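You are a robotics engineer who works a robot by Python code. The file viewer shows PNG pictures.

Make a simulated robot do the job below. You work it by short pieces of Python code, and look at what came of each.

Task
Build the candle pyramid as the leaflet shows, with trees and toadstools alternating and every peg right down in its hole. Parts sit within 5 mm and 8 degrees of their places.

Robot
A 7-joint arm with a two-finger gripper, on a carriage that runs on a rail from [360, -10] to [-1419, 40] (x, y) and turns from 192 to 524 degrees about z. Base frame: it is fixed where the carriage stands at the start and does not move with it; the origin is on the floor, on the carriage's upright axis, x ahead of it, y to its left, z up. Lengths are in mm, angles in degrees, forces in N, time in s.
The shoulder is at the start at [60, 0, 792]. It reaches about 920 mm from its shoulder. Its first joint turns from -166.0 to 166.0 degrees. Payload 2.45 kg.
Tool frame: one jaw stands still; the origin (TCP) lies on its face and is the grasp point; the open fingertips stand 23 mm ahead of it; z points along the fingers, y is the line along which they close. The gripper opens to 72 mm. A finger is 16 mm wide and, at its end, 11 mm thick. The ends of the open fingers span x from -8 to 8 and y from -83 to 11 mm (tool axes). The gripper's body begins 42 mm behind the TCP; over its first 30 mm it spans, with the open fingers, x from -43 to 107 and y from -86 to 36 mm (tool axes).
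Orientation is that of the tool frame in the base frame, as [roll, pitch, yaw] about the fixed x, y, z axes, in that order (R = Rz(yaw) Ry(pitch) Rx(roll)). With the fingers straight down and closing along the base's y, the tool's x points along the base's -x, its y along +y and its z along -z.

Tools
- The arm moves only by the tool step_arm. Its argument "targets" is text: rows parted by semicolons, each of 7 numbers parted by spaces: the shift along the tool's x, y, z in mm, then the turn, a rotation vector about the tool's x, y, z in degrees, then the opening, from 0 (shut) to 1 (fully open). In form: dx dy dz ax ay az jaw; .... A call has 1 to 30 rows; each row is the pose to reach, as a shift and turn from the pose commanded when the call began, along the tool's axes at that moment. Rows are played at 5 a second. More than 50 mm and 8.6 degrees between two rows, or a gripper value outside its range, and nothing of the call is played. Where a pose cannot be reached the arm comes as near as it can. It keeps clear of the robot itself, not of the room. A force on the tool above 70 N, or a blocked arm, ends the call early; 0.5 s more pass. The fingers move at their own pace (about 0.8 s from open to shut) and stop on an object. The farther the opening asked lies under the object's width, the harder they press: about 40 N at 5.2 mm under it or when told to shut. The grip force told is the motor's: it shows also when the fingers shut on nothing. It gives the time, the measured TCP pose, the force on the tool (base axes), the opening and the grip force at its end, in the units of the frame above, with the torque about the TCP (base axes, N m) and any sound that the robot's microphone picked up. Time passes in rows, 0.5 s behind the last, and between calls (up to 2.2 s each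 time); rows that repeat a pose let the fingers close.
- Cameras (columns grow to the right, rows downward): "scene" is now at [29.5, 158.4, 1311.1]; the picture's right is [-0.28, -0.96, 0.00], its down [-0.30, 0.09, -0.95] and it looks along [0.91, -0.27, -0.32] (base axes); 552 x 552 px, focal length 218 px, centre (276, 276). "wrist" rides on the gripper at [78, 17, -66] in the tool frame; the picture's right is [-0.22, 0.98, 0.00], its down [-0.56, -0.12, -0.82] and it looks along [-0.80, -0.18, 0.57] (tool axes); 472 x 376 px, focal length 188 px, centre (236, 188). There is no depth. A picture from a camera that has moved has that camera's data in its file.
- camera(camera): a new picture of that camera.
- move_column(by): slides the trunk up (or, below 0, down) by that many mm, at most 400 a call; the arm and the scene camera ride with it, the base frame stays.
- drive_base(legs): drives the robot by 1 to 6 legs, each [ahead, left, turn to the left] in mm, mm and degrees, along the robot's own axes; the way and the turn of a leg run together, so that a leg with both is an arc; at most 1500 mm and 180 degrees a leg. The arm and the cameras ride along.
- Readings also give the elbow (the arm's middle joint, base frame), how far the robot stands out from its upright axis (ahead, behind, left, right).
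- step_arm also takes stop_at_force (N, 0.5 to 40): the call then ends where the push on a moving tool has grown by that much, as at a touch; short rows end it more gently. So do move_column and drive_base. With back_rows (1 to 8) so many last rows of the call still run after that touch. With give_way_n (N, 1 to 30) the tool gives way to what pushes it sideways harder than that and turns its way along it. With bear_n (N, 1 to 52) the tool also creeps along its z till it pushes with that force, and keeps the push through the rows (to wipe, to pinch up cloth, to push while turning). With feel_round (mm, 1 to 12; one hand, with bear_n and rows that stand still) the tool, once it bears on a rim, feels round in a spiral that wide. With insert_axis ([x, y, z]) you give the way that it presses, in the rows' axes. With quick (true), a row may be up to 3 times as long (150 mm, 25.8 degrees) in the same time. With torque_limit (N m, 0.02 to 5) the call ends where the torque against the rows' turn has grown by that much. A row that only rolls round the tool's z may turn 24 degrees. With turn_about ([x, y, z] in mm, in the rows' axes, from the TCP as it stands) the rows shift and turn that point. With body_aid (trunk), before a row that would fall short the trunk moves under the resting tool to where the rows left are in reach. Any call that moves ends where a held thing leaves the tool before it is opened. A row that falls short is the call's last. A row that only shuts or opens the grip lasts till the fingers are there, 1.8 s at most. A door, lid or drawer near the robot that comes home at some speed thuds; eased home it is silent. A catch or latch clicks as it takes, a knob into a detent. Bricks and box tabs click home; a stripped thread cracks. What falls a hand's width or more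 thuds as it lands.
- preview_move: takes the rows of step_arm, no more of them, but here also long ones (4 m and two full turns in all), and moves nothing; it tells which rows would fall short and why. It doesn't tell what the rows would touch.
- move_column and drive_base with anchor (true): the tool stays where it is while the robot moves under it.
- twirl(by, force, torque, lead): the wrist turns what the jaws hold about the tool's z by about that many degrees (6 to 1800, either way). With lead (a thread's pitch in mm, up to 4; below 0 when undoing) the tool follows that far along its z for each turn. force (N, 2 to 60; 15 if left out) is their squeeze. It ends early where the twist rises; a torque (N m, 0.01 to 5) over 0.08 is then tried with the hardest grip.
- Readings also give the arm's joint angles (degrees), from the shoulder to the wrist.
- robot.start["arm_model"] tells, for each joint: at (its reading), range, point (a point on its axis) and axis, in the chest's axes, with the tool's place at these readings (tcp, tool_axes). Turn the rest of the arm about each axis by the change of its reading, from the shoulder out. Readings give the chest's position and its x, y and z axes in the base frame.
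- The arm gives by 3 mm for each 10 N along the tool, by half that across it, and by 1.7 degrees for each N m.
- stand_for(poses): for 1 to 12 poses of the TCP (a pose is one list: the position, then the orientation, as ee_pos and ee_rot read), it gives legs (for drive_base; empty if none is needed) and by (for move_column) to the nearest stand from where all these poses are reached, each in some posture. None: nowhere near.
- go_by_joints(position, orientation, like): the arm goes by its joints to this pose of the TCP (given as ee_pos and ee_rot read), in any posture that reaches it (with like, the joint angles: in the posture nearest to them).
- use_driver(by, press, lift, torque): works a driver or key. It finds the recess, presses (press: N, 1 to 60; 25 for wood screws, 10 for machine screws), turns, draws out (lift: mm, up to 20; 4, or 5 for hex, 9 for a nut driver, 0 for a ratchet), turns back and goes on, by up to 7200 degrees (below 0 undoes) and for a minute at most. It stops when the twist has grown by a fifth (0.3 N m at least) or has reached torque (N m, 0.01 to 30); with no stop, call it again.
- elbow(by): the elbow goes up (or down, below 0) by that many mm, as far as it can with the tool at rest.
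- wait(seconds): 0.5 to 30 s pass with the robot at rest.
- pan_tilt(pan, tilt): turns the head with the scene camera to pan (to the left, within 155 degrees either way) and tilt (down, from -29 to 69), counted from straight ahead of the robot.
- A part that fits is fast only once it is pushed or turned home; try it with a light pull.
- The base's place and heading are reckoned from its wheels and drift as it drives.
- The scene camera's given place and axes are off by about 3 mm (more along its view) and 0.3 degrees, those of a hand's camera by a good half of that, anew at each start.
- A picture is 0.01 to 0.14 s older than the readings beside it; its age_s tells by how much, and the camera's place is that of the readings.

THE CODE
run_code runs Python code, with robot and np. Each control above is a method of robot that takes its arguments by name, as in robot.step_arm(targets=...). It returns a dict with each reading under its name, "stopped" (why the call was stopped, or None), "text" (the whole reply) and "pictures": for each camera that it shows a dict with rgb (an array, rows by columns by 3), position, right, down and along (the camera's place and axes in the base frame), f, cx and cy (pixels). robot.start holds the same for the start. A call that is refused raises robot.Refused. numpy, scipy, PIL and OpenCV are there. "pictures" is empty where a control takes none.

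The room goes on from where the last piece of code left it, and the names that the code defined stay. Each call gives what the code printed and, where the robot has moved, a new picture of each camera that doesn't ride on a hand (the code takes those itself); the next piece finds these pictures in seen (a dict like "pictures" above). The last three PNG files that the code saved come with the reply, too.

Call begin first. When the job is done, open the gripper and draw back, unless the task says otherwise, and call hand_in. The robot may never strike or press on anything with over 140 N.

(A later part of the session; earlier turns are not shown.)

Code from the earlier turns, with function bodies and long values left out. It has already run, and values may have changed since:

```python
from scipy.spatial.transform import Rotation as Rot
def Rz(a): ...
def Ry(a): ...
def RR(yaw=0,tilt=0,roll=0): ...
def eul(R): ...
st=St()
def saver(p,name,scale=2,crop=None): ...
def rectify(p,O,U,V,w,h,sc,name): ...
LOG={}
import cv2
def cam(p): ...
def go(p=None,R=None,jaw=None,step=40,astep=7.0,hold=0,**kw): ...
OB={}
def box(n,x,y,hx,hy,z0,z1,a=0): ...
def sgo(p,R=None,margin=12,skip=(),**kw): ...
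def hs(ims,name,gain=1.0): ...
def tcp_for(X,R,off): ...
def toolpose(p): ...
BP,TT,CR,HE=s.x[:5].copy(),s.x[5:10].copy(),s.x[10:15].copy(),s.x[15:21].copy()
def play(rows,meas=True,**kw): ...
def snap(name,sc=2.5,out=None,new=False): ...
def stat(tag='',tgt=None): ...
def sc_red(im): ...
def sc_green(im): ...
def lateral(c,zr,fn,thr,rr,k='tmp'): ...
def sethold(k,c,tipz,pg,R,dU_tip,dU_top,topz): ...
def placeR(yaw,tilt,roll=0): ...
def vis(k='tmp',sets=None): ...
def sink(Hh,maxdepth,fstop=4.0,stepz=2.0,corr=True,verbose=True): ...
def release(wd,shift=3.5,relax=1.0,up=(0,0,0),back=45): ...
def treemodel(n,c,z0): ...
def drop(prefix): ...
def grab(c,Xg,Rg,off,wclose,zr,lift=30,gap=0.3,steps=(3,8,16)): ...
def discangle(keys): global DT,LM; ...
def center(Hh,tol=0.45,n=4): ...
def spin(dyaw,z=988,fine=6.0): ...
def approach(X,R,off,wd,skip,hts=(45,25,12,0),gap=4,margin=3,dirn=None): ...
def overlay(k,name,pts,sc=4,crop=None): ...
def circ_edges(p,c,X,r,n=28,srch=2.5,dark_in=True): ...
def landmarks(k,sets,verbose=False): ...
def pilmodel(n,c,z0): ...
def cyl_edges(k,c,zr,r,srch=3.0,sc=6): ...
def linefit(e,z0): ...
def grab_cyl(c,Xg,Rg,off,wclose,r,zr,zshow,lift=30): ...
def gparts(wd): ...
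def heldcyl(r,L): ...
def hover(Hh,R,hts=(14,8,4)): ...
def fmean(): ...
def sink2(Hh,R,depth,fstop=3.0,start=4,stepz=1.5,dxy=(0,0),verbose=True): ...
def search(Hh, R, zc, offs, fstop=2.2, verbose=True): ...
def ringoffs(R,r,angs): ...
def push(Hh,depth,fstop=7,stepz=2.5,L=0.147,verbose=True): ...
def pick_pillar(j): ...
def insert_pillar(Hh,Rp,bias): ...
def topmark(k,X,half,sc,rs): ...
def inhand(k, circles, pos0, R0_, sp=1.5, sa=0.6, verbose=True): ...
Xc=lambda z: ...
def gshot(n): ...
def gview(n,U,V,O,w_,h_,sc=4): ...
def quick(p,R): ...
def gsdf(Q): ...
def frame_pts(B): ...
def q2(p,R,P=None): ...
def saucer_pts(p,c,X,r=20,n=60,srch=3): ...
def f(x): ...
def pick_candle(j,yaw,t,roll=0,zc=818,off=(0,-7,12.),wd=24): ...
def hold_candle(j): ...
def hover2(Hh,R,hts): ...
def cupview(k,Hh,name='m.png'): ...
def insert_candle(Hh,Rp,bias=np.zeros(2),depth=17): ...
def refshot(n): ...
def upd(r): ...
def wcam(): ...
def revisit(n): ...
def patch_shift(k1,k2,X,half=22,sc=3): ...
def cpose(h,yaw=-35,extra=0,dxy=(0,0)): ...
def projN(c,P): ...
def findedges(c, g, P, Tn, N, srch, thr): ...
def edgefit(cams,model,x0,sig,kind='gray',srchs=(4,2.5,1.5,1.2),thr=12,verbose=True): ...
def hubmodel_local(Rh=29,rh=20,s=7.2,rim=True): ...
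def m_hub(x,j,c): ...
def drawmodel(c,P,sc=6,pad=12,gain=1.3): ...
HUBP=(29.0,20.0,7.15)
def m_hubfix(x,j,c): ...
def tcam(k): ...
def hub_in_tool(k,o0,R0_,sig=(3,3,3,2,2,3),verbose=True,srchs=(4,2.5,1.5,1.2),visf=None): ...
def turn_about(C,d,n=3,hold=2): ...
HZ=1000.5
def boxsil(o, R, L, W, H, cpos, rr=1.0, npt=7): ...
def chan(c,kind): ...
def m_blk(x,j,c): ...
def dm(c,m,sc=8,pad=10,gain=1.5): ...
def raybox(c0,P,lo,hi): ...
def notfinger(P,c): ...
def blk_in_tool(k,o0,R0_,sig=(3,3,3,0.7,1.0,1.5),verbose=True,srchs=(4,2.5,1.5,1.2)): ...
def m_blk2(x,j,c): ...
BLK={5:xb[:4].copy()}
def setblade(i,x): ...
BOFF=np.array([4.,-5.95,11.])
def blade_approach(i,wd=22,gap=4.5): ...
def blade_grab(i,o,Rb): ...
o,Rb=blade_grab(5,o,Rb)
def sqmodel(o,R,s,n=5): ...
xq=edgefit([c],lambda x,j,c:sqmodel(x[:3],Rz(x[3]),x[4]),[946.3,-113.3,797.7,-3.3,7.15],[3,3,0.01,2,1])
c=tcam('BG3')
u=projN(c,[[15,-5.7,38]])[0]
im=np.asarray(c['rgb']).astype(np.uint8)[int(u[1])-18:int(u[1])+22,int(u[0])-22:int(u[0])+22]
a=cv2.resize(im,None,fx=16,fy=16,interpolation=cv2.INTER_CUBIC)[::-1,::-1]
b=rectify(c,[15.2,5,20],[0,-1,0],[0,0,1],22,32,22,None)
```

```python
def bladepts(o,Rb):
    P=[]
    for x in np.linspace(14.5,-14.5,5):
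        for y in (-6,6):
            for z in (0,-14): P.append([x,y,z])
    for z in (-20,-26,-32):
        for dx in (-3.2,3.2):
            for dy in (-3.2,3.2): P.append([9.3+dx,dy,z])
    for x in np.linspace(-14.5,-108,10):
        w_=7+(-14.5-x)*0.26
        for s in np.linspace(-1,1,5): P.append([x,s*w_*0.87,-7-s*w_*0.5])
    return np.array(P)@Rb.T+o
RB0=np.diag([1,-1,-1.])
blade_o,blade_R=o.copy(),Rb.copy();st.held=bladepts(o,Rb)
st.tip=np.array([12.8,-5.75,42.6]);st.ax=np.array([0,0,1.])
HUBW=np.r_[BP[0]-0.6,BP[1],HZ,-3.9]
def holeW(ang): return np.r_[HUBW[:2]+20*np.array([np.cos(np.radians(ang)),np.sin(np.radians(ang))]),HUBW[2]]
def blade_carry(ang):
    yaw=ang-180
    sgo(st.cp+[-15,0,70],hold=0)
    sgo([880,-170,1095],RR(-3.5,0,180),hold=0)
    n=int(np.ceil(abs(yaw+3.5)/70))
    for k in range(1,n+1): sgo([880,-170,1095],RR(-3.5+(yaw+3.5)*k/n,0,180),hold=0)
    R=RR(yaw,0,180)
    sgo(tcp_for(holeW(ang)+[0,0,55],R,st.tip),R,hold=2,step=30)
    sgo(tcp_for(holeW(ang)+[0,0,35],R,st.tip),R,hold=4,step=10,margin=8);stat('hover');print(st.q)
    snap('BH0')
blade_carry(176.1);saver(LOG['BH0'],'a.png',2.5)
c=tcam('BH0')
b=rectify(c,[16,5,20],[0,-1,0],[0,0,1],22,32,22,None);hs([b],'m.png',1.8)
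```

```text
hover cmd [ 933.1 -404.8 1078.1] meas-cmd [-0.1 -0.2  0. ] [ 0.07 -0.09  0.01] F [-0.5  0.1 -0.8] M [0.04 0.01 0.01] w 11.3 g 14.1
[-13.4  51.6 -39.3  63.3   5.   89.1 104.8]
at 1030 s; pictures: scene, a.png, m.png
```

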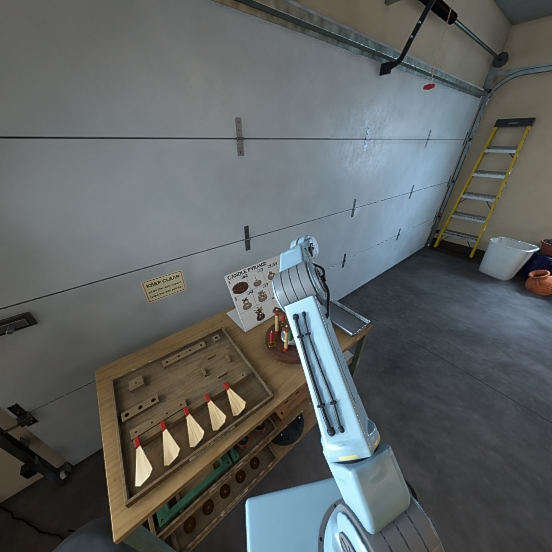

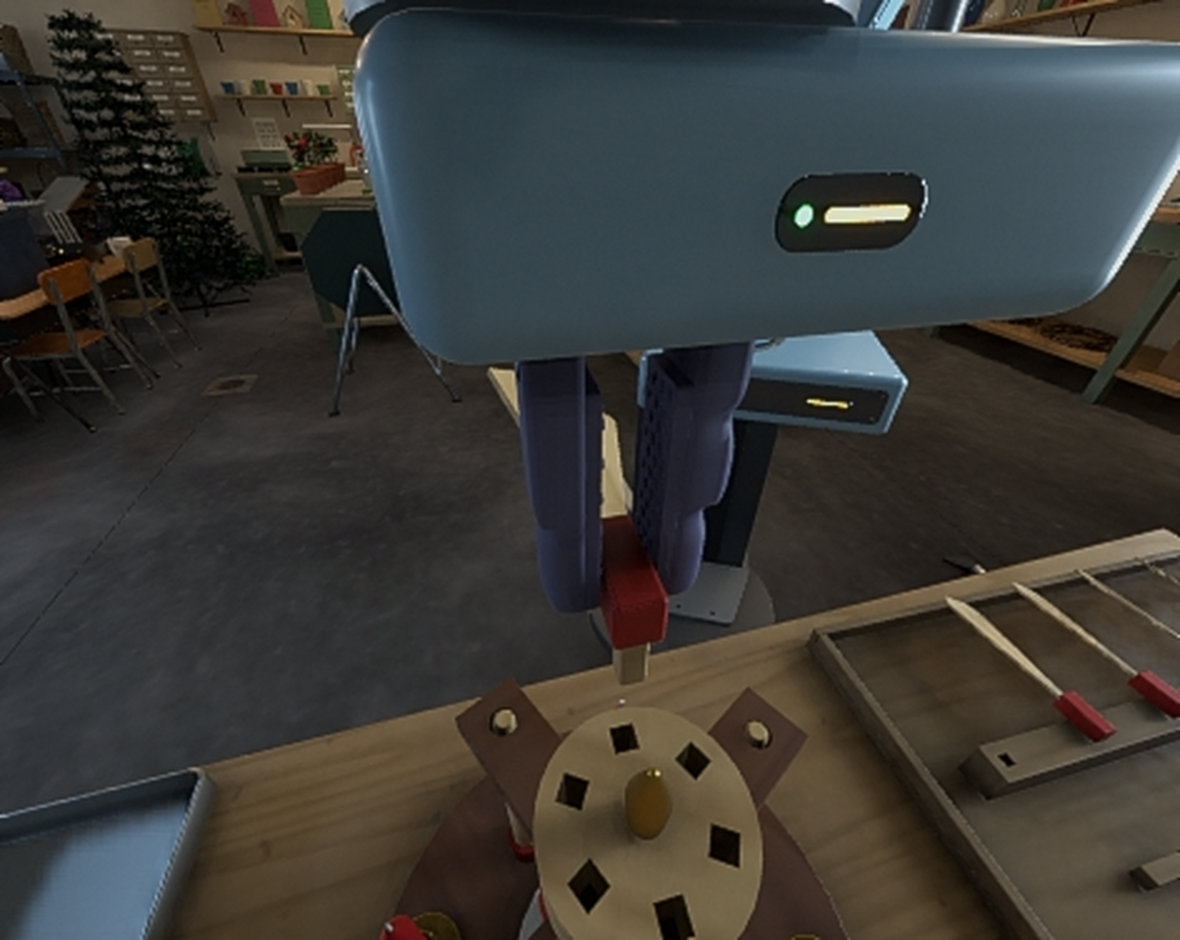

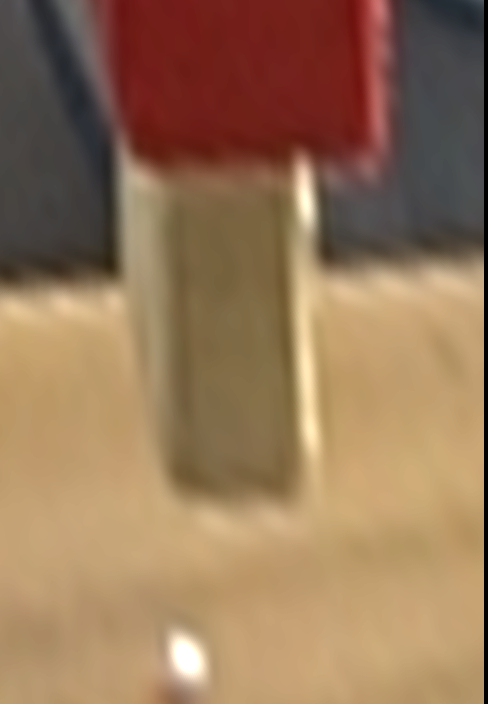

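```python
p0=st.cp.copy();R_=st.cR.copy()
sgo(p0+[-80,0,10],hold=3);snap('BK0')
c=tcam('BK0')
b=rectify(c,[16,5,20],[0,-1,0],[0,0,1],22,32,22,None)
g=b.astype(float).mean(2)
def pegmodel(x,j,c):
    # x: centre x,y of the peg, tip z, side, lean about y
    cx,cy,tz,s,lean=x;P=[];T_=[];N=[]
    for z in np.linspace(-12,-2,10): P.append([s/2-0.2,-s/2+0.05,z]);T_.append([0,0,1]);N.append([0,1,0])
    for y in np.linspace(-0.3,0.3,8): P.append([s/2,y*s,0]);T_.append([0,1,0]);N.append([0,0,-1])
    for xx in np.linspace(-0.3,0.3,8): P.append([xx*s,s/2,0]);T_.append([1,0,0]);N.append([0,-1,0])
    R=Ry(lean)
    return np.array(P)@R.T+[cx,cy,tz],np.array(T_,float)@R.T,np.array(N,float)@R.T,np.ones(len(P),bool)
xp=edgefit([c],pegmodel,[12.8,-5.75,42.6,6.4,0],[0.01,1,2,1,0.01],kind='wood',srchs=(2.5,1.5,1.2),thr=5)
hs([b,dm(c,pegmodel(xp,0,c),16,10,1.0)],'m.png',1.8)
sgo(p0,hold=4);snap('BH1')
```

```text
fit [12.8  -5.81 42.48  6.94  0.  ] sd [0.01 0.05 0.17 0.09 0.01] n [26] med 0.09
at 1032 s; pictures: scene, m.png
```

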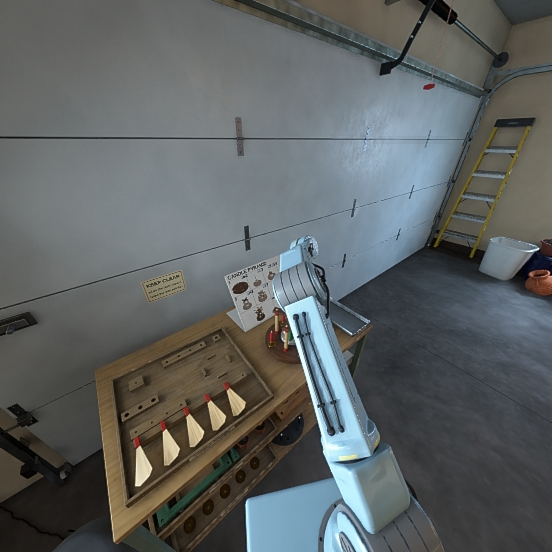

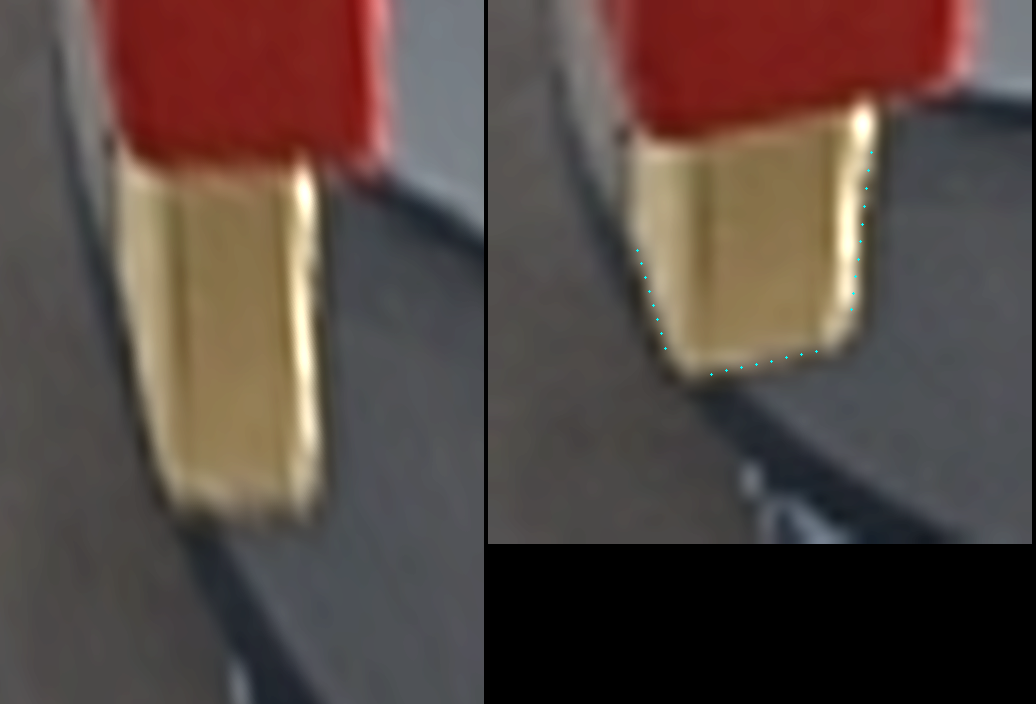

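```python
st.tip=np.array([12.8,-5.8,42.5])
RH0=np.diag([-1.,1,-1])
FILLED=[]   # world angles of filled holes at the time (kept relative to the hub by index)
def hubvis(P,c,o,R,filled):
    c0=c['position'];v=notfinger(P,c)
    v&=~raybox(c0,P,(-8.8,-26,-45),(8.8,-10.5,23.8))
    if st.held is not None:
        t=st.tip;v&=~raybox(c0,P,t+[-4,-4,-20],t+[4,4,0.8]);v&=~raybox(c0,P,t+[-120,-7,-32],t+[6,7,-16.5])
    Pl=(P-o)@R;cl=(c0-o)@R
    v&=~raybox(cl,Pl,(-6,-6,0.1),(6,6,16));v&=~raybox(cl,Pl,(-3.5,-3.5,16),(3.5,3.5,27))
    for k in filled:
        Rk=Rz(60*k);v&=~raybox(cl@Rk,Pl@Rk,(13.8,-6.8,-0.5),(44,6.8,15))
    return v
def hubfit(k,o0,R0_,filled=(),sig=(2,2,2,1.5,1.5,3),srchs=(4,2.5,1.5,1.2),verbose=False,thr=8):
    P0,T0,N0=hubmodel_local(*HUBP);c=tcam(k)
    def m(x,j,c):
        R=R0_@Rot.from_rotvec(np.radians(x[3:6])).as_matrix();P=P0@R.T+x[:3]
        return P,T0@R.T,N0@R.T,hubvis(P,c,x[:3],R,filled)
    x=edgefit([c],m,np.r_[o0,0,0,0],sig,verbose=verbose,srchs=srchs,thr=thr)
    return x[:3],R0_@Rot.from_rotvec(np.radians(x[3:6])).as_matrix(),m(x,0,c)
def hubsee(filled=(),name='BH',verbose=False,**kw):
    snap(name)
    o0=st.cR.T@(st.hubp-st.cp);R0_=st.cR.T@st.hubR
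    o,R,m=hubfit(name,o0,R0_,filled,verbose=verbose,**kw)
    st.hubp=st.cp+st.cR@o;st.hubR=st.cR@R;st.hm=m
    hole=o+R@[20,0,0];e=hole-st.tip
    ang=np.degrees(Rot.from_matrix(R@RH0.T).as_rotvec())
    print(' hole-tip',e.round(2),'rot',ang.round(2),'hub',st.hubp.round(1),'n',int(m[3].sum()),'F',st.F)
    return e,ang
def servo(hts,filled=(),tol=0.25,tries=3,tilt=False):
    e,ang=hubsee(filled,verbose=True,srchs=(6,4,2.5,1.5,1.2))
    for h in hts:
        for it in range(tries):
            a=ang.copy()
            if not tilt: a[:2]=0
            R=st.cR@Rot.from_rotvec(np.radians(a)).as_matrix()
            X=st.cp+st.cR@(st.tip+e)+[0,0,h]
            r=go(tcp_for(X,R,st.tip),R,step=8,hold=3,meas=False,**({'stop_at_force':3} if it==0 else {}))
            if r['stopped']: raise Exception('touch')
            e,ang=hubsee(filled)
            if np.abs(e[:2]).max()<(tol if h==hts[-1] else 1.0): break
    return e,ang
st.hubp=HUBW[:3].copy();st.hubR=Rz(176.1)
e,ang=servo((18,9,4.5))
hs([dm(tcam('BH'),st.hm,7,25,1.5)],'m.png')
```

```text
fit [32.61 -5.57 75.76 -0.09  0.41  0.03] sd [0.05 0.04 0.16 0.29 0.27 0.1 ] n [114] med 0.07
 hole-tip [-0.19  0.24 33.43] rot [-0.27  0.47 -0.04] hub [ 966.3 -400.7 1001.3] n 132 F [-0.1 -0.3  0.8]
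 hole-tip [ 0.15  1.06 17.83] rot [-0.21  0.09 -0.04] hub [ 966.3 -401.7 1001.4] n 129 F [ 0.7 -0.5 -0.3]
 hole-tip [ 0.19  1.03 17.81] rot [-0.23 -0.03 -0.03] hub [ 966.4 -402.6 1001.5] n 129 F [ 0.1 -0.1 -0.5]
 hole-tip [-0.6   0.46 18.77] rot [-0.32  0.06 -0.04] hub [ 965.8 -402.9 1000.8] n 128 F [-0.4  0.7 -0.9]
 hole-tip [ 0.23 -1.07  8.49] rot [-0.33 -0.01 -0.05] hub [ 966.1 -401.8 1001.3] n 123 F [-0.1 -0.2 -0.5]
 hole-tip [ 0.58  1.03 10.04] rot [-0.35  0.03 -0.08] hub [ 966.6 -402.7 1000.2] n 125 F [ 0.  -0.7  0. ]
 hole-tip [-0.28  0.45  9.08] rot [-0.31 -0.01 -0.07] hub [ 966.3 -403.1 1000.1] n 124 F [ 0.   0.5 -0.1]
 hole-tip [-0.22  0.41  4.51] rot [-0.37  0.05 -0.08] hub [ 966.1 -403.4 1000.1] n 122 F [-0.6  0.   0.2]
 hole-tip [ 0.43 -0.27  4.54] rot [-0.37  0.04  0.4 ] hub [ 966.5 -403.3 1000.1] n 120 F [ 0.8 -0.4  0. ]
 hole-tip [-1.06 -0.2   3.45] rot [-0.39 -0.1  -0.07] hub [ 965.4 -403.  1001.1] n 114 F [ 0.2  0.5 -0.8]
at 1041 s; pictures: scene, m.png
```

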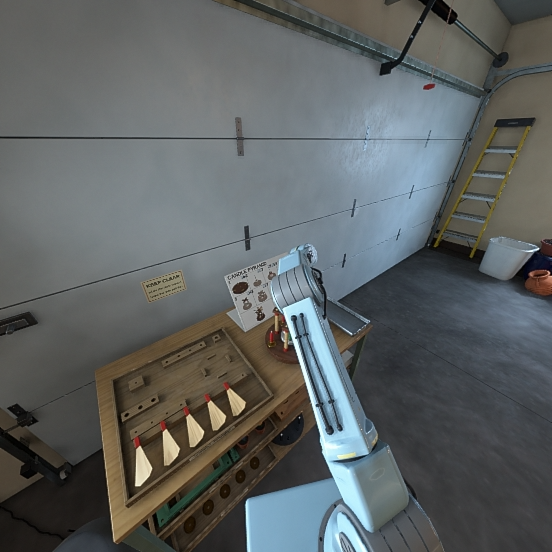

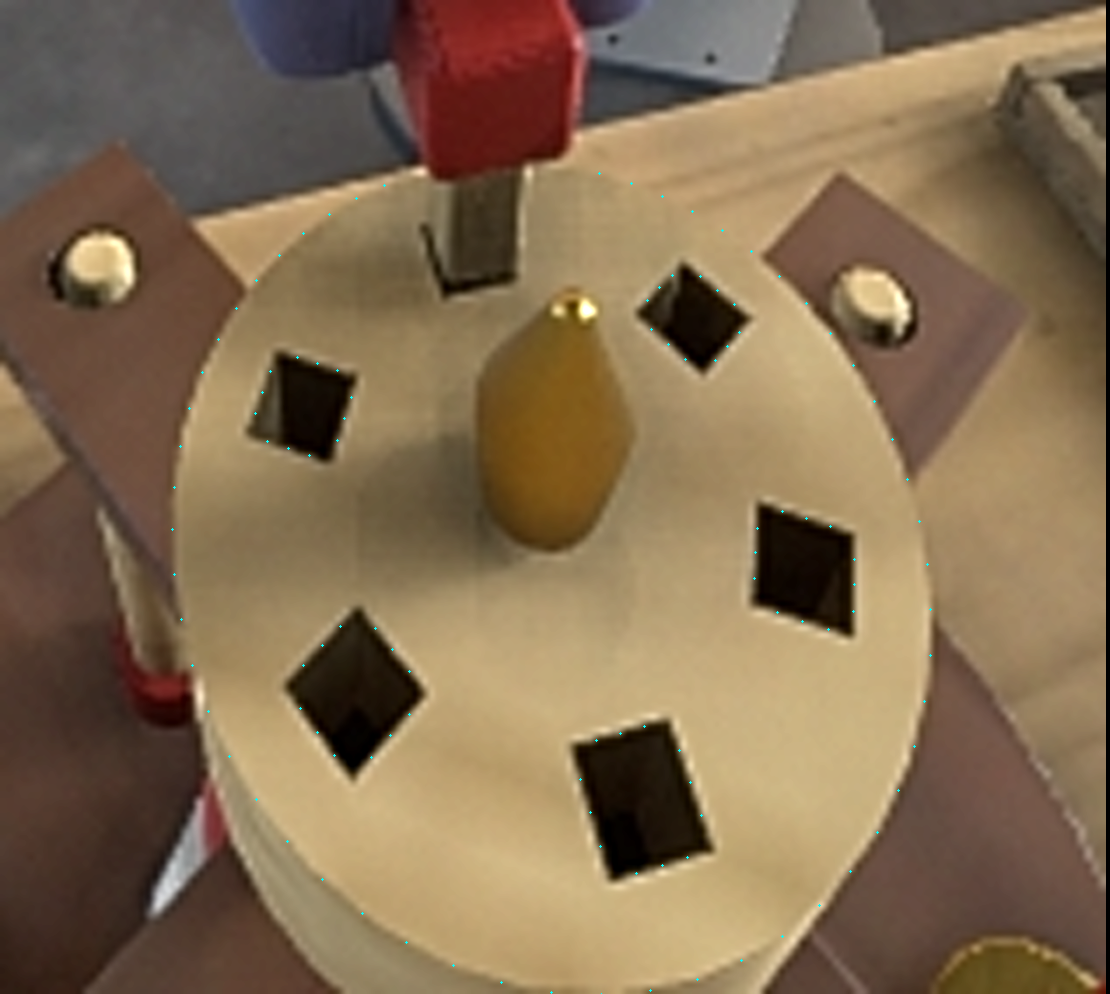

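```python
for d in ([0,0,0],[0,0,0],[0,0,1.5],[0,0,0],[0,0,-1],[0,0,1],[0.3,0,0],[0.3,0,0],[0.3,0,0]):
    go(st.cp+st.cR@np.array([d[0],d[1],-d[2]]),hold=2,meas=False);print(d,end='');e,ang=hubsee()
for i in range(3):
    st.im=None;snap('tmp',new=True);st.im=LOG['tmp'];print('still',end='');hubsee()
robot.wait(seconds=2);snap('tmp',new=True);st.im=LOG['tmp'];print('waited',end='');hubsee()
```

```text
[0, 0, 0] hole-tip [-1.06 -0.19  3.51] rot [-0.37 -0.13 -0.07] hub [ 965.4 -403.  1001. ] n 114 F [0.6 0.8 0.4]
[0, 0, 0] hole-tip [-1.06 -0.21  3.48] rot [-0.36 -0.17 -0.09] hub [ 965.4 -403.  1001. ] n 114 F [ 0.4 -0.3 -0.5]
[0, 0, 1.5] hole-tip [-1.05 -0.16  5.01] rot [-0.3  -0.09 -0.09] hub [ 965.5 -403.  1001. ] n 120 F [-0.1 -0.5 -0.1]
[0, 0, 0] hole-tip [-1.09 -0.14  4.88] rot [-0.38 -0.16 -0.08] hub [ 965.4 -403.  1001.1] n 120 F [-0.6 -0.9  0.7]
[0, 0, -1] hole-tip [-1.1  -0.16  3.74] rot [-0.37 -0.09 -0.04] hub [ 965.4 -403.  1001.3] n 117 F [-0.6  0.   0.3]
[0, 0, 1] hole-tip [-0.2   0.44  5.72] rot [-0.4   0.04 -0.06] hub [ 966.3 -403.7 1000.4] n 123 F [ 0.5 -0.6 -0.3]
[0.3, 0, 0] hole-tip [-0.48 -0.94  5.85] rot [-0.28 -0.03 -0.07] hub [ 966.4 -402.3 1000.2] n 120 F [0.  0.2 0.1]
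[0.3, 0, 0] hole-tip [-0.46 -0.9   4.76] rot [-0.3  -0.02 -0.09] hub [ 966.7 -402.4 1001.3] n 118 F [ 0.4 -0.1 -0.4]
[0.3, 0, 0] hole-tip [-1.85 -0.68  4.7 ] rot [-0.21  0.09 -0.04] hub [ 965.6 -402.5 1001.4] n 114 F [-1.  -0.1  0.9]
still hole-tip [-1.84 -0.68  4.69] rot [-0.22  0.08 -0.04] hub [ 965.6 -402.5 1001.4] n 114 F [-1.  -0.1  0.9]
still hole-tip [-1.84 -0.68  4.69] rot [-0.23  0.07 -0.04] hub [ 965.6 -402.5 1001.4] n 114 F [-1.  -0.1  0.9]
still hole-tip [-1.85 -0.68  4.7 ] rot [-0.22  0.05 -0.04] hub [ 965.6 -402.5 1001.4] n 114 F [-1.  -0.1  0.9]
waited hole-tip [-1.85 -0.68  4.71] rot [-0.22  0.07 -0.05] hub [ 965.6 -402.5 1001.4] n 114 F [-1.  -0.1  0.9]
at 1050 s; pictures: scene
```

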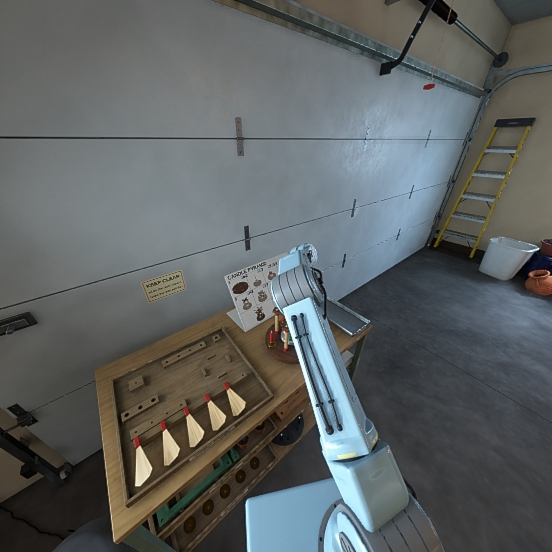

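```python
def dive(filled=(),h0=10,h1=2.5,tol=0.3,tries=5,e=None,ang=None):
    if e is None: e,ang=hubsee(filled)
    for it in range(tries):
        R=st.cR@Rot.from_rotvec(np.radians([0,0,ang[2]])).as_matrix() if abs(ang[2])>0.4 else st.cR
        X=st.cp+st.cR@(st.tip+e)
        pa=tcp_for(X+[0,0,h0],R,st.tip);pb=tcp_for(X+[0,0,h1],R,st.tip)
        rows=[(pa,R,st.jaw)]*3+[(pa+(pb-pa)*k/3,R,st.jaw) for k in (1,2,3)]+[(pb,R,st.jaw)]*2
        play(rows,meas=False)
        e,ang=hubsee(filled)
        if np.abs(e[:2]).max()<tol: break
    return e,ang
e,ang=dive(h1=3.5)
hs([dm(tcam('BH'),st.hm,7,25,1.5)],'m.png')
```

```text
hole-tip [-1.85 -0.68  4.71] rot [-0.22  0.07 -0.05] hub [ 965.6 -402.5 1001.4] n 114 F [-1.  -0.1  0.9]
 hole-tip [-0.15 -0.55  4.84] rot [-0.36 -0.05 -0.07] hub [ 965.5 -401.9 1000. ] n 118 F [ 0.6  0.1 -0.4]
 hole-tip [0.83 1.33 2.96] rot [-0.48  0.05 -0.11] hub [ 966.2 -403.3 1000.6] n 122 F [-0.6  0.5  0. ]
 hole-tip [ 0.02 -0.3   4.35] rot [-0.37  0.01 -0.07] hub [ 966.3 -403.   999.7] n 118 F [ 0.3 -0.1  0.2]
 hole-tip [-0.26  0.2   2.55] rot [-0.38  0.14 -0.1 ] hub [ 966.  -403.1 1000.7] n 120 F [0.  0.4 0.6]
at 1057 s; pictures: scene, m.png
```

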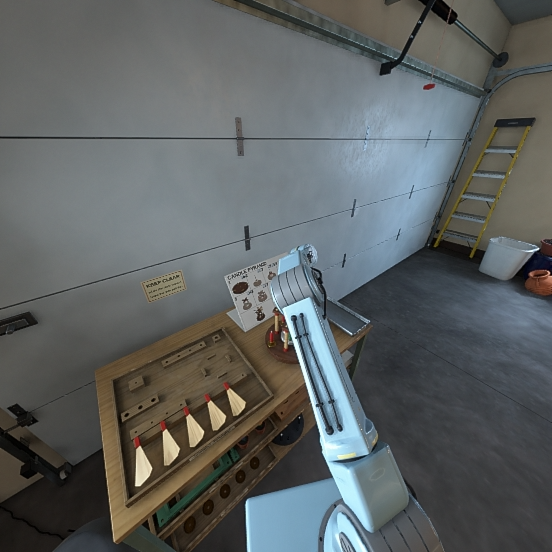

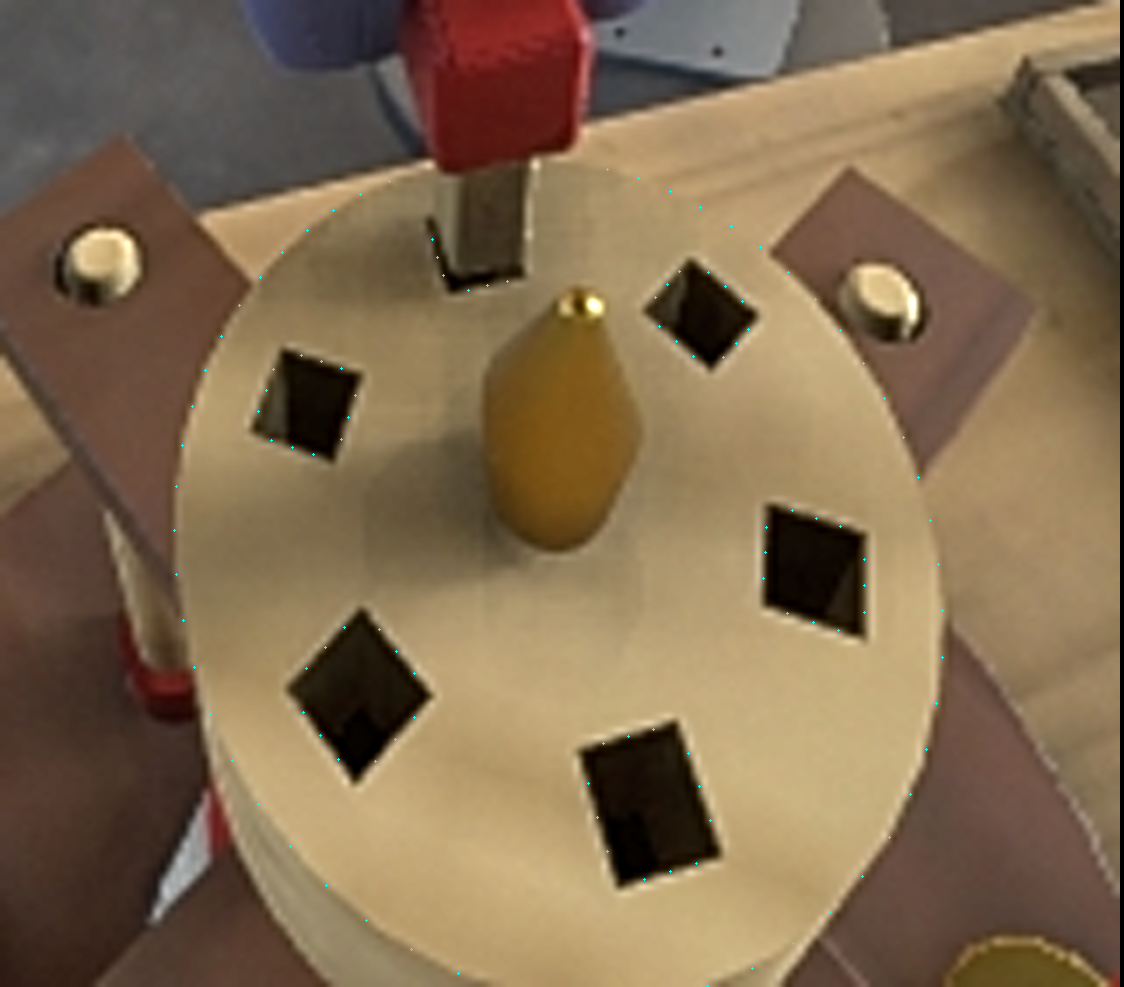

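```python
for dz in (2.0,2.0,2.0):
    go(st.cp+[0,0,-dz],hold=2,meas=False);e,ang=hubsee();print('   M',st.M)
    if st.F[2]>2 or abs(ang[:2]).max()>1.5: break
hs([dm(tcam('BH'),st.hm,7,25,1.5)],'m.png')
```

```text
hole-tip [0.79 0.34 1.24] rot [-0.35 -0.15 -0.09] hub [ 967.  -403.3  999.9] n 117 F [-0.1 -0.7 -0.8]
   M [0.01 0.02 0.  ]
 hole-tip [ 0.35  0.1  -0.41] rot [-0.46  0.33 -0.08] hub [ 966.6 -403.1  999.8] n 114 F [0.1 0.4 0.9]
   M [0.01 0.01 0.01]
 hole-tip [-0.04  0.14 -1.15] rot [-0.19  1.03 -0.07] hub [ 966.2 -403.1  998.7] n 114 F [ 0.1 -0.1 -0.1]
   M [-0.02  0.02  0.02]
at 1059 s; pictures: scene, m.png
```

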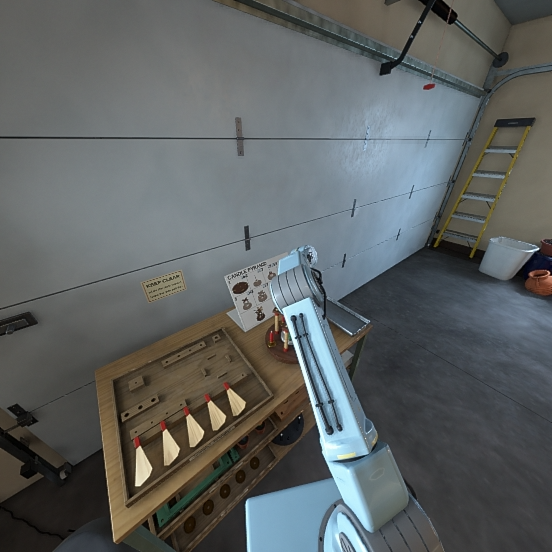

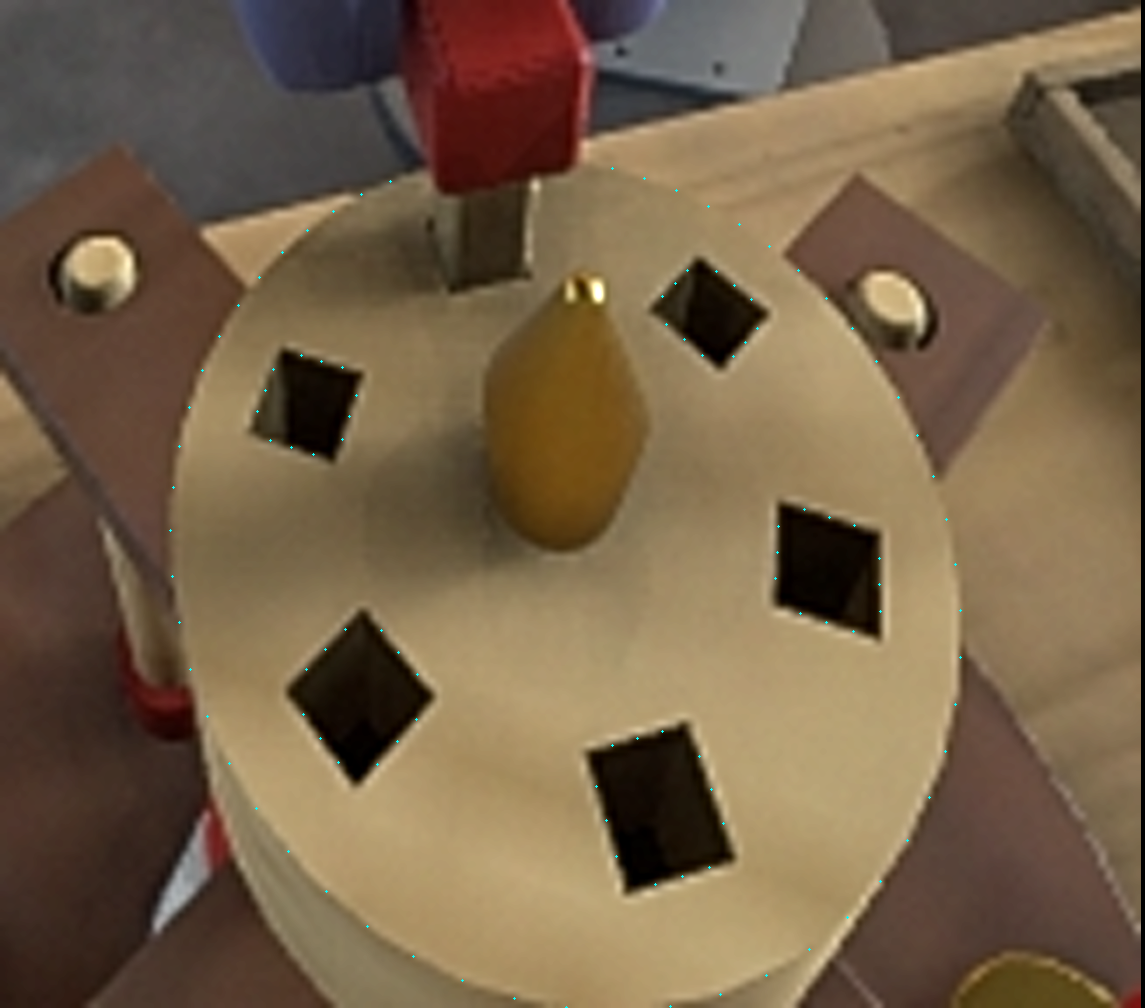

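```python
def press_in(filled=(),n=12,fmax=3.0,depth=18):
    for i in range(n):
        go(st.cp+[0,0,-2.0],hold=2,meas=False);e,ang=hubsee(filled)
        if st.F[2]>fmax or np.linalg.norm(st.F[:2])>3.5 or abs(ang[:2]).max()>3 or e[2]<-depth: break
    return e,ang
e,ang=press_in(n=9)
hs([dm(tcam('BH'),st.hm,7,35,1.5)],'m.png')
```

```text
hole-tip [-0.08  0.14 -3.82] rot [-0.19  1.17 -0.04] hub [ 966.2 -403.1  999.5] n 114 F [-0.2 -0.2  0.1]
 hole-tip [-0.44  0.08 -6.25] rot [-0.42  0.28  0.51] hub [ 965.8 -403.2  999.6] n 114 F [-0.6  1.1  0.5]
 hole-tip [-0.58  0.02 -8.74] rot [-0.05  0.95  0.82] hub [ 965.7 -403.3 1000.3] n 114 F [-0.5 -0.5 -1.3]
 hole-tip [ -0.59   0.08 -10.85] rot [-0.05  0.82  0.82] hub [ 965.6 -403.4 1000.4] n 114 F [0.6 0.5 0.3]
 hole-tip [ -0.42  -0.21 -13.14] rot [-0.29  0.22  0.1 ] hub [ 965.9 -402.9 1000.4] n 112 F [ 0.6 -0.1 -0.7]
 hole-tip [ -0.43  -0.1  -15.17] rot [-0.27  0.31 -0.11] hub [ 965.8 -402.9 1000.5] n 110 F [-0.4 -0.2 -1.5]
 hole-tip [ -0.49  -0.07 -16.94] rot [-0.03  1.26 -0.13] hub [ 965.8 -402.9 1000.6] n 109 F [-0.2  0.4  0.1]
 hole-tip [ -0.51  -0.13 -16.94] rot [-0.09  1.85 -0.07] hub [ 965.8 -402.9  998.8] n 109 F [ 0.  -0.9  4.2]
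at 1065 s; pictures: scene, m.png
```

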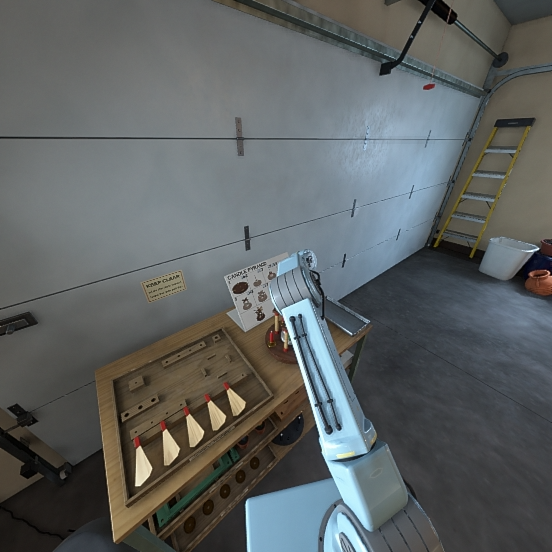

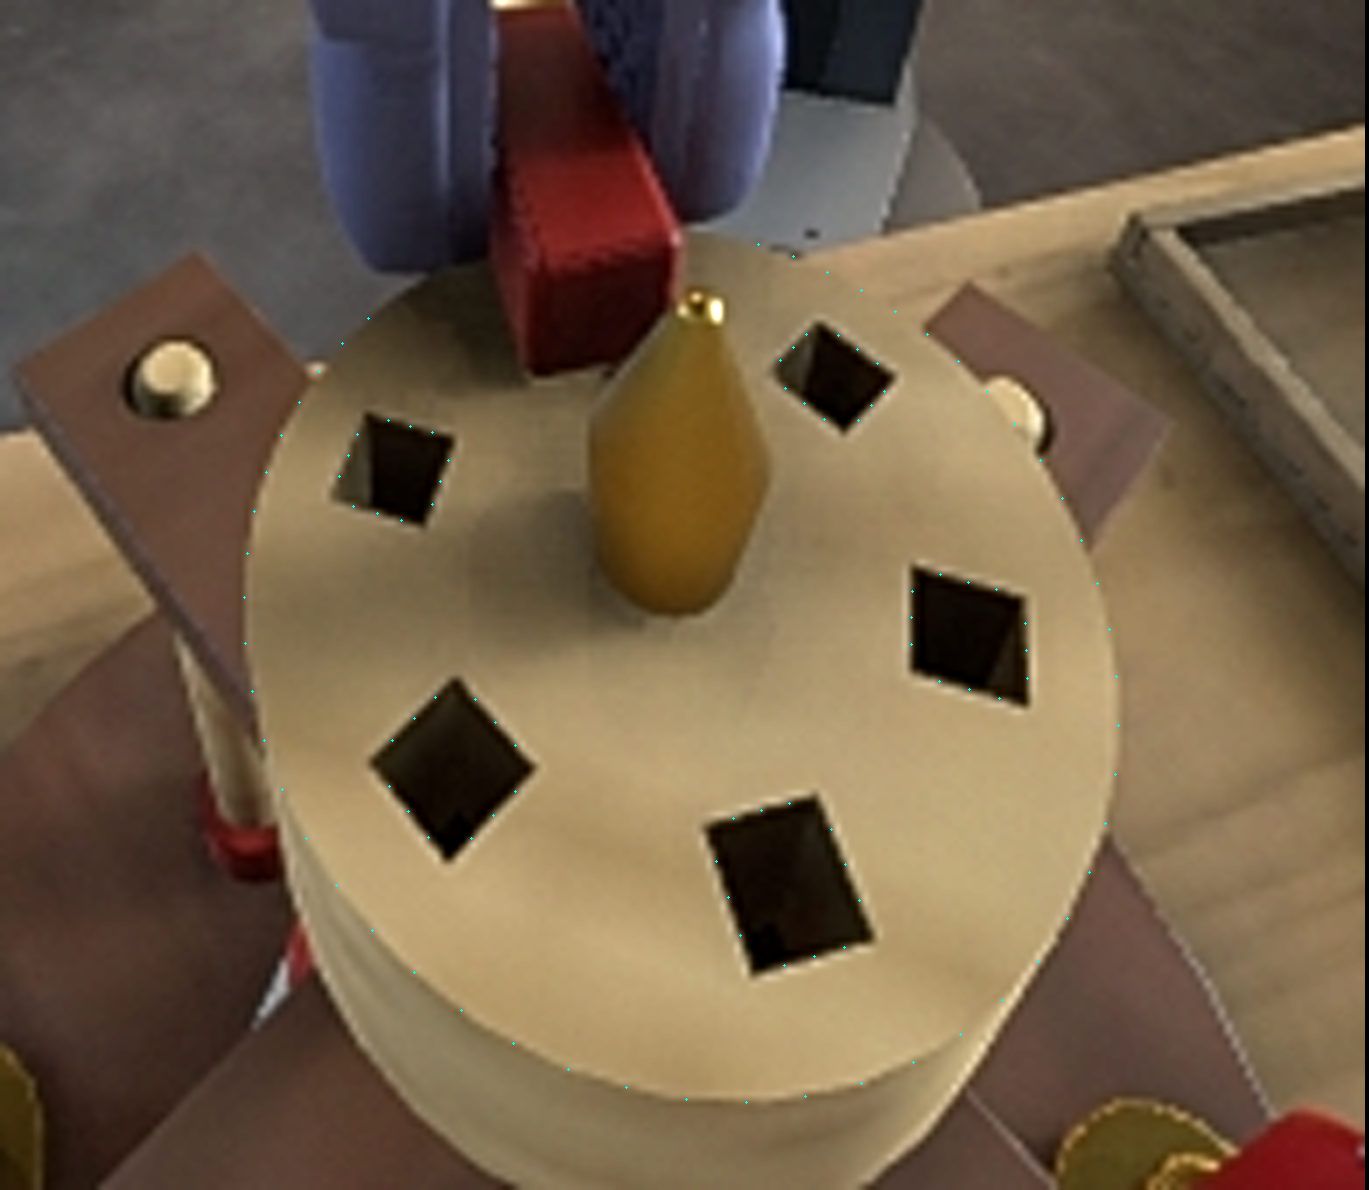

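```python
def blade_release(filled=(),wd=17.5):
    go(st.cp+[0,0,1.6],hold=2,meas=False);stat('relax')
    go(jaw=wd/71.8,hold=3,meas=False);st.held=None
    go(st.cp+st.cR@np.array([0,2.7,0]),hold=2,meas=False);stat('open')
    f=tuple(filled)+(0,)
    hubsee(f,'BR0')
    r=go(st.cp+[0,0,20],step=5,hold=2,meas=False,stop_at_force=3)
    r=go(st.cp+[0,0,15],step=8,hold=3)
    hubsee(f,'BR1',srchs=(6,4,2.5,1.5,1.2))
def setrotor(idx):
    # idx: filled holes, counted from st.hubR's x axis
    drop('RB')
    a0=eul(st.hubR)[2]
    for k in idx:
        a=a0+60*k;u=np.array([np.cos(np.radians(a)),np.sin(np.radians(a))]);c=HUBW[:2]
        box('RBb%d'%k,*(c+u*29.5),14.5,6,HZ,HZ+14,a);box('RBa%d'%k,*(c+u*52),7.5,9.5,HZ,HZ+14,a)
        box('RBm%d'%k,*(c+u*75),16,17,HZ-6,HZ+18,a);box('RBv%d'%k,*(c+u*115),25,27,HZ-14,HZ+25,a)
blade_release();saver(LOG['BR1'],'a.png',2.5)
go(st.cp+[0,0,10],hold=5);hubsee((0,),'BR2');print(eul(st.hubR))
setrotor([0])
```

```text
relax cmd [ 933.2 -406.8 1025.3] meas-cmd [0.4 1.6 0.8] [ 0.08 -0.05  0.08] F [0.1 0.3 0.2] M [ 0.03 -0.01  0.02] w 11.3 g 14.3
open cmd [ 933.  -409.5 1025.3] meas-cmd [1.3 2.2 0.6] [ 0.08 -0.03  0.07] F [ 0.7 -0.1 -0.1] M [0.   0.02 0.01] w 17.5 g 0.1
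 hole-tip [ -2.02  -2.55 -16.5 ] rot [0.18 1.79 0.11] hub [ 964.2 -403.1 1000. ] n 108 F [ 0.7 -0.1 -0.1]
 hole-tip [-0.21 -1.38 17.1 ] rot [-0.05  1.68  0.01] hub [ 965.3 -401.6 1000.9] n 114 F [-0.3  0.1 -0.4]
 hole-tip [-1.03 -2.08 27.57] rot [0.06 1.86 0.07] hub [ 965.3 -401.  1000.7] n 114 F [ 0.1 -0.3 -1.1]
[ -0.48853158   1.84603127 176.08854938]
at 1071 s; pictures: scene, a.png
```

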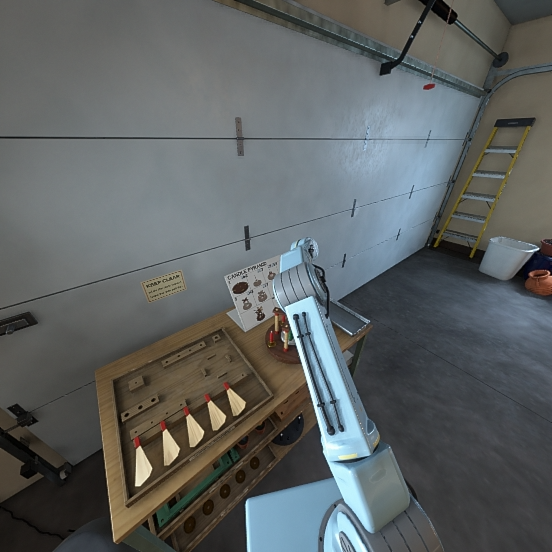

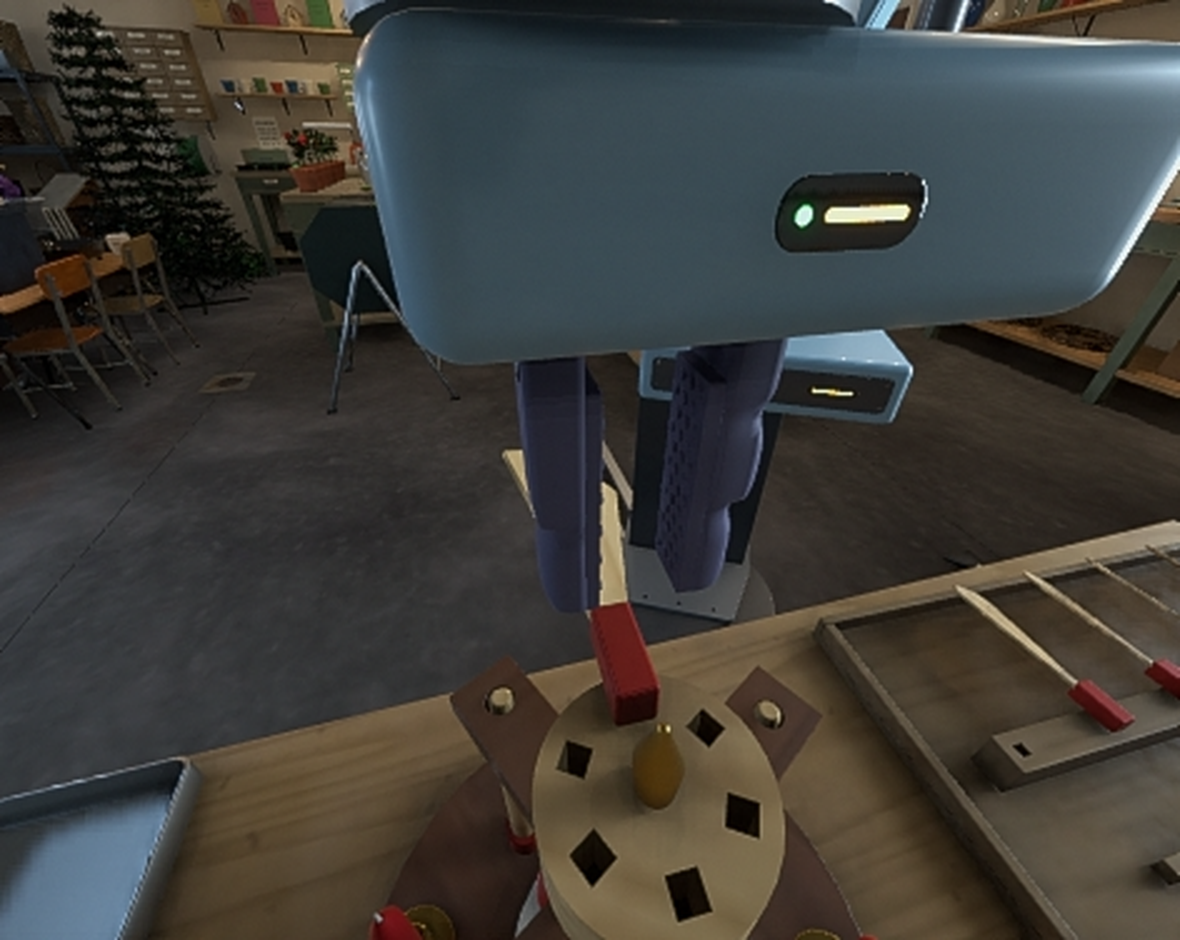

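```python
TIPL=blade_R.T@(np.array([12.45,-5.87,43.1])-blade_o);print(TIPL)
def to_tray(yaw):
    sgo(np.r_[st.cp[:2],1095],hold=0,margin=8)
    sgo([880,-170,1095],hold=0)
    n=int(np.ceil(abs(yaw+3.5)/70))
    for k in range(1,n+1): sgo([880,-170,1095],RR(yaw-(yaw+3.5)*k/n,0,180),hold=0)
def blade_grab(i,o,Rb):
    go(st.cp+st.cR@np.array([o[0]-BOFF[0],o[1]+6.0,0]),hold=3,meas=False);stat('near')
    pg=st.cp.copy()
    go(jaw=8.8/71.8,hold=4,meas=False);stat('shut');snap('BG2')
    for dz in (2,6,12,22,40):
        r=go(st.cp+[0,0,pg[2]+dz-st.cp[2]],step=6,hold=1 if dz<40 else 3,stop_at_force=8,meas=dz>30)
        print(dz,st.F,end='; ')
        if r['stopped']: raise Exception('lift stopped')
    stat('up');snap('BG3')
    for n in ('bblk','bvA','bvM','bvB'): OB.pop(n+str(i))
    o,Rb,m=blk_in_tool('BG3',[BOFF[0],-5.8,o[2]],RB0@Ry(-0.8),sig=(2,0.15,1,0.3,1,0.3));print(o.round(2))
    st.held=bladepts(o,Rb);st.tip=o+Rb@TIPL;print('tip',st.tip.round(2));st.bo,st.bR=o,Rb
    return o,Rb
to_tray(-3.9)
o,Rb=blade_approach(4)
o,Rb=blade_grab(4,o,Rb);saver(LOG['BG3'],'a.png',2.5)
```

```text
[  8.15355922  -0.0859962  -31.92875267]
fit [  3.89 -12.87  32.79  -0.38  -0.43   0.55] sd [0.17 0.13 0.33 0.44 0.72 0.28] n [66] med 0.15
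block [942.3 -39.5 811.1] -3.1 [-0.4 -1.2 -3.1]
around cmd [937.8 -49.6 822. ] meas-cmd [ 0.3  0.2 -0.3] [-0.09 -0.2   0.19] F [ 0.4 -0.1 -0.7] M [ 0.02 -0.02  0.01] w 22.1 g 0.0
fit [  3.85 -10.01   9.56  -0.29  -0.13   1.4 ] sd [0.37 0.25 0.55 0.55 0.81 0.48] n [37] med 0.11
[  3.85 -10.01   9.56] [-0.3 -0.9 -1.7]
near cmd [937.9 -45.6 822. ] meas-cmd [-0.4  1.1  0.9] [-0.09 -0.18  0.19] F [-0.2 -0.7 -0.1] M [-0.01  0.   -0.04] w 22.1 g 0.0
shut cmd [937.9 -45.6 822. ] meas-cmd [-0.5  1.2  0.8] [-0.09 -0.18  0.19] F [ 0.   0.1 -0.8] M [-0.01  0.01 -0.01] w 11.0 g 19.8
2 [-1.8  2.  -0.9]; 6 [-0.4 -0.2 -0.1]; 12 [ 0.4  0.7 -0.6]; 22 [-1.1  0.  -0.3]; 40 [ 0.2 -0.7  0.3]; up cmd [937.8 -44.6 862. ] meas-cmd [-0.1  0.9  0. ] [-0.06 -0.14  0.1 ] F [ 0.2 -0.7  0.3] M [ 0.03 -0.01  0.02] w 11.0 g 20.1
fit [ 4.84 -5.77 10.23 -0.07 -0.52  0.31] sd [0.23 0.12 0.34 0.27 0.78 0.24] n [37] med 0.13
[ 4.84 -5.77 10.23]
tip [13.73 -5.69 41.97]
at 1087 s; pictures: scene, m.png, a.png
```

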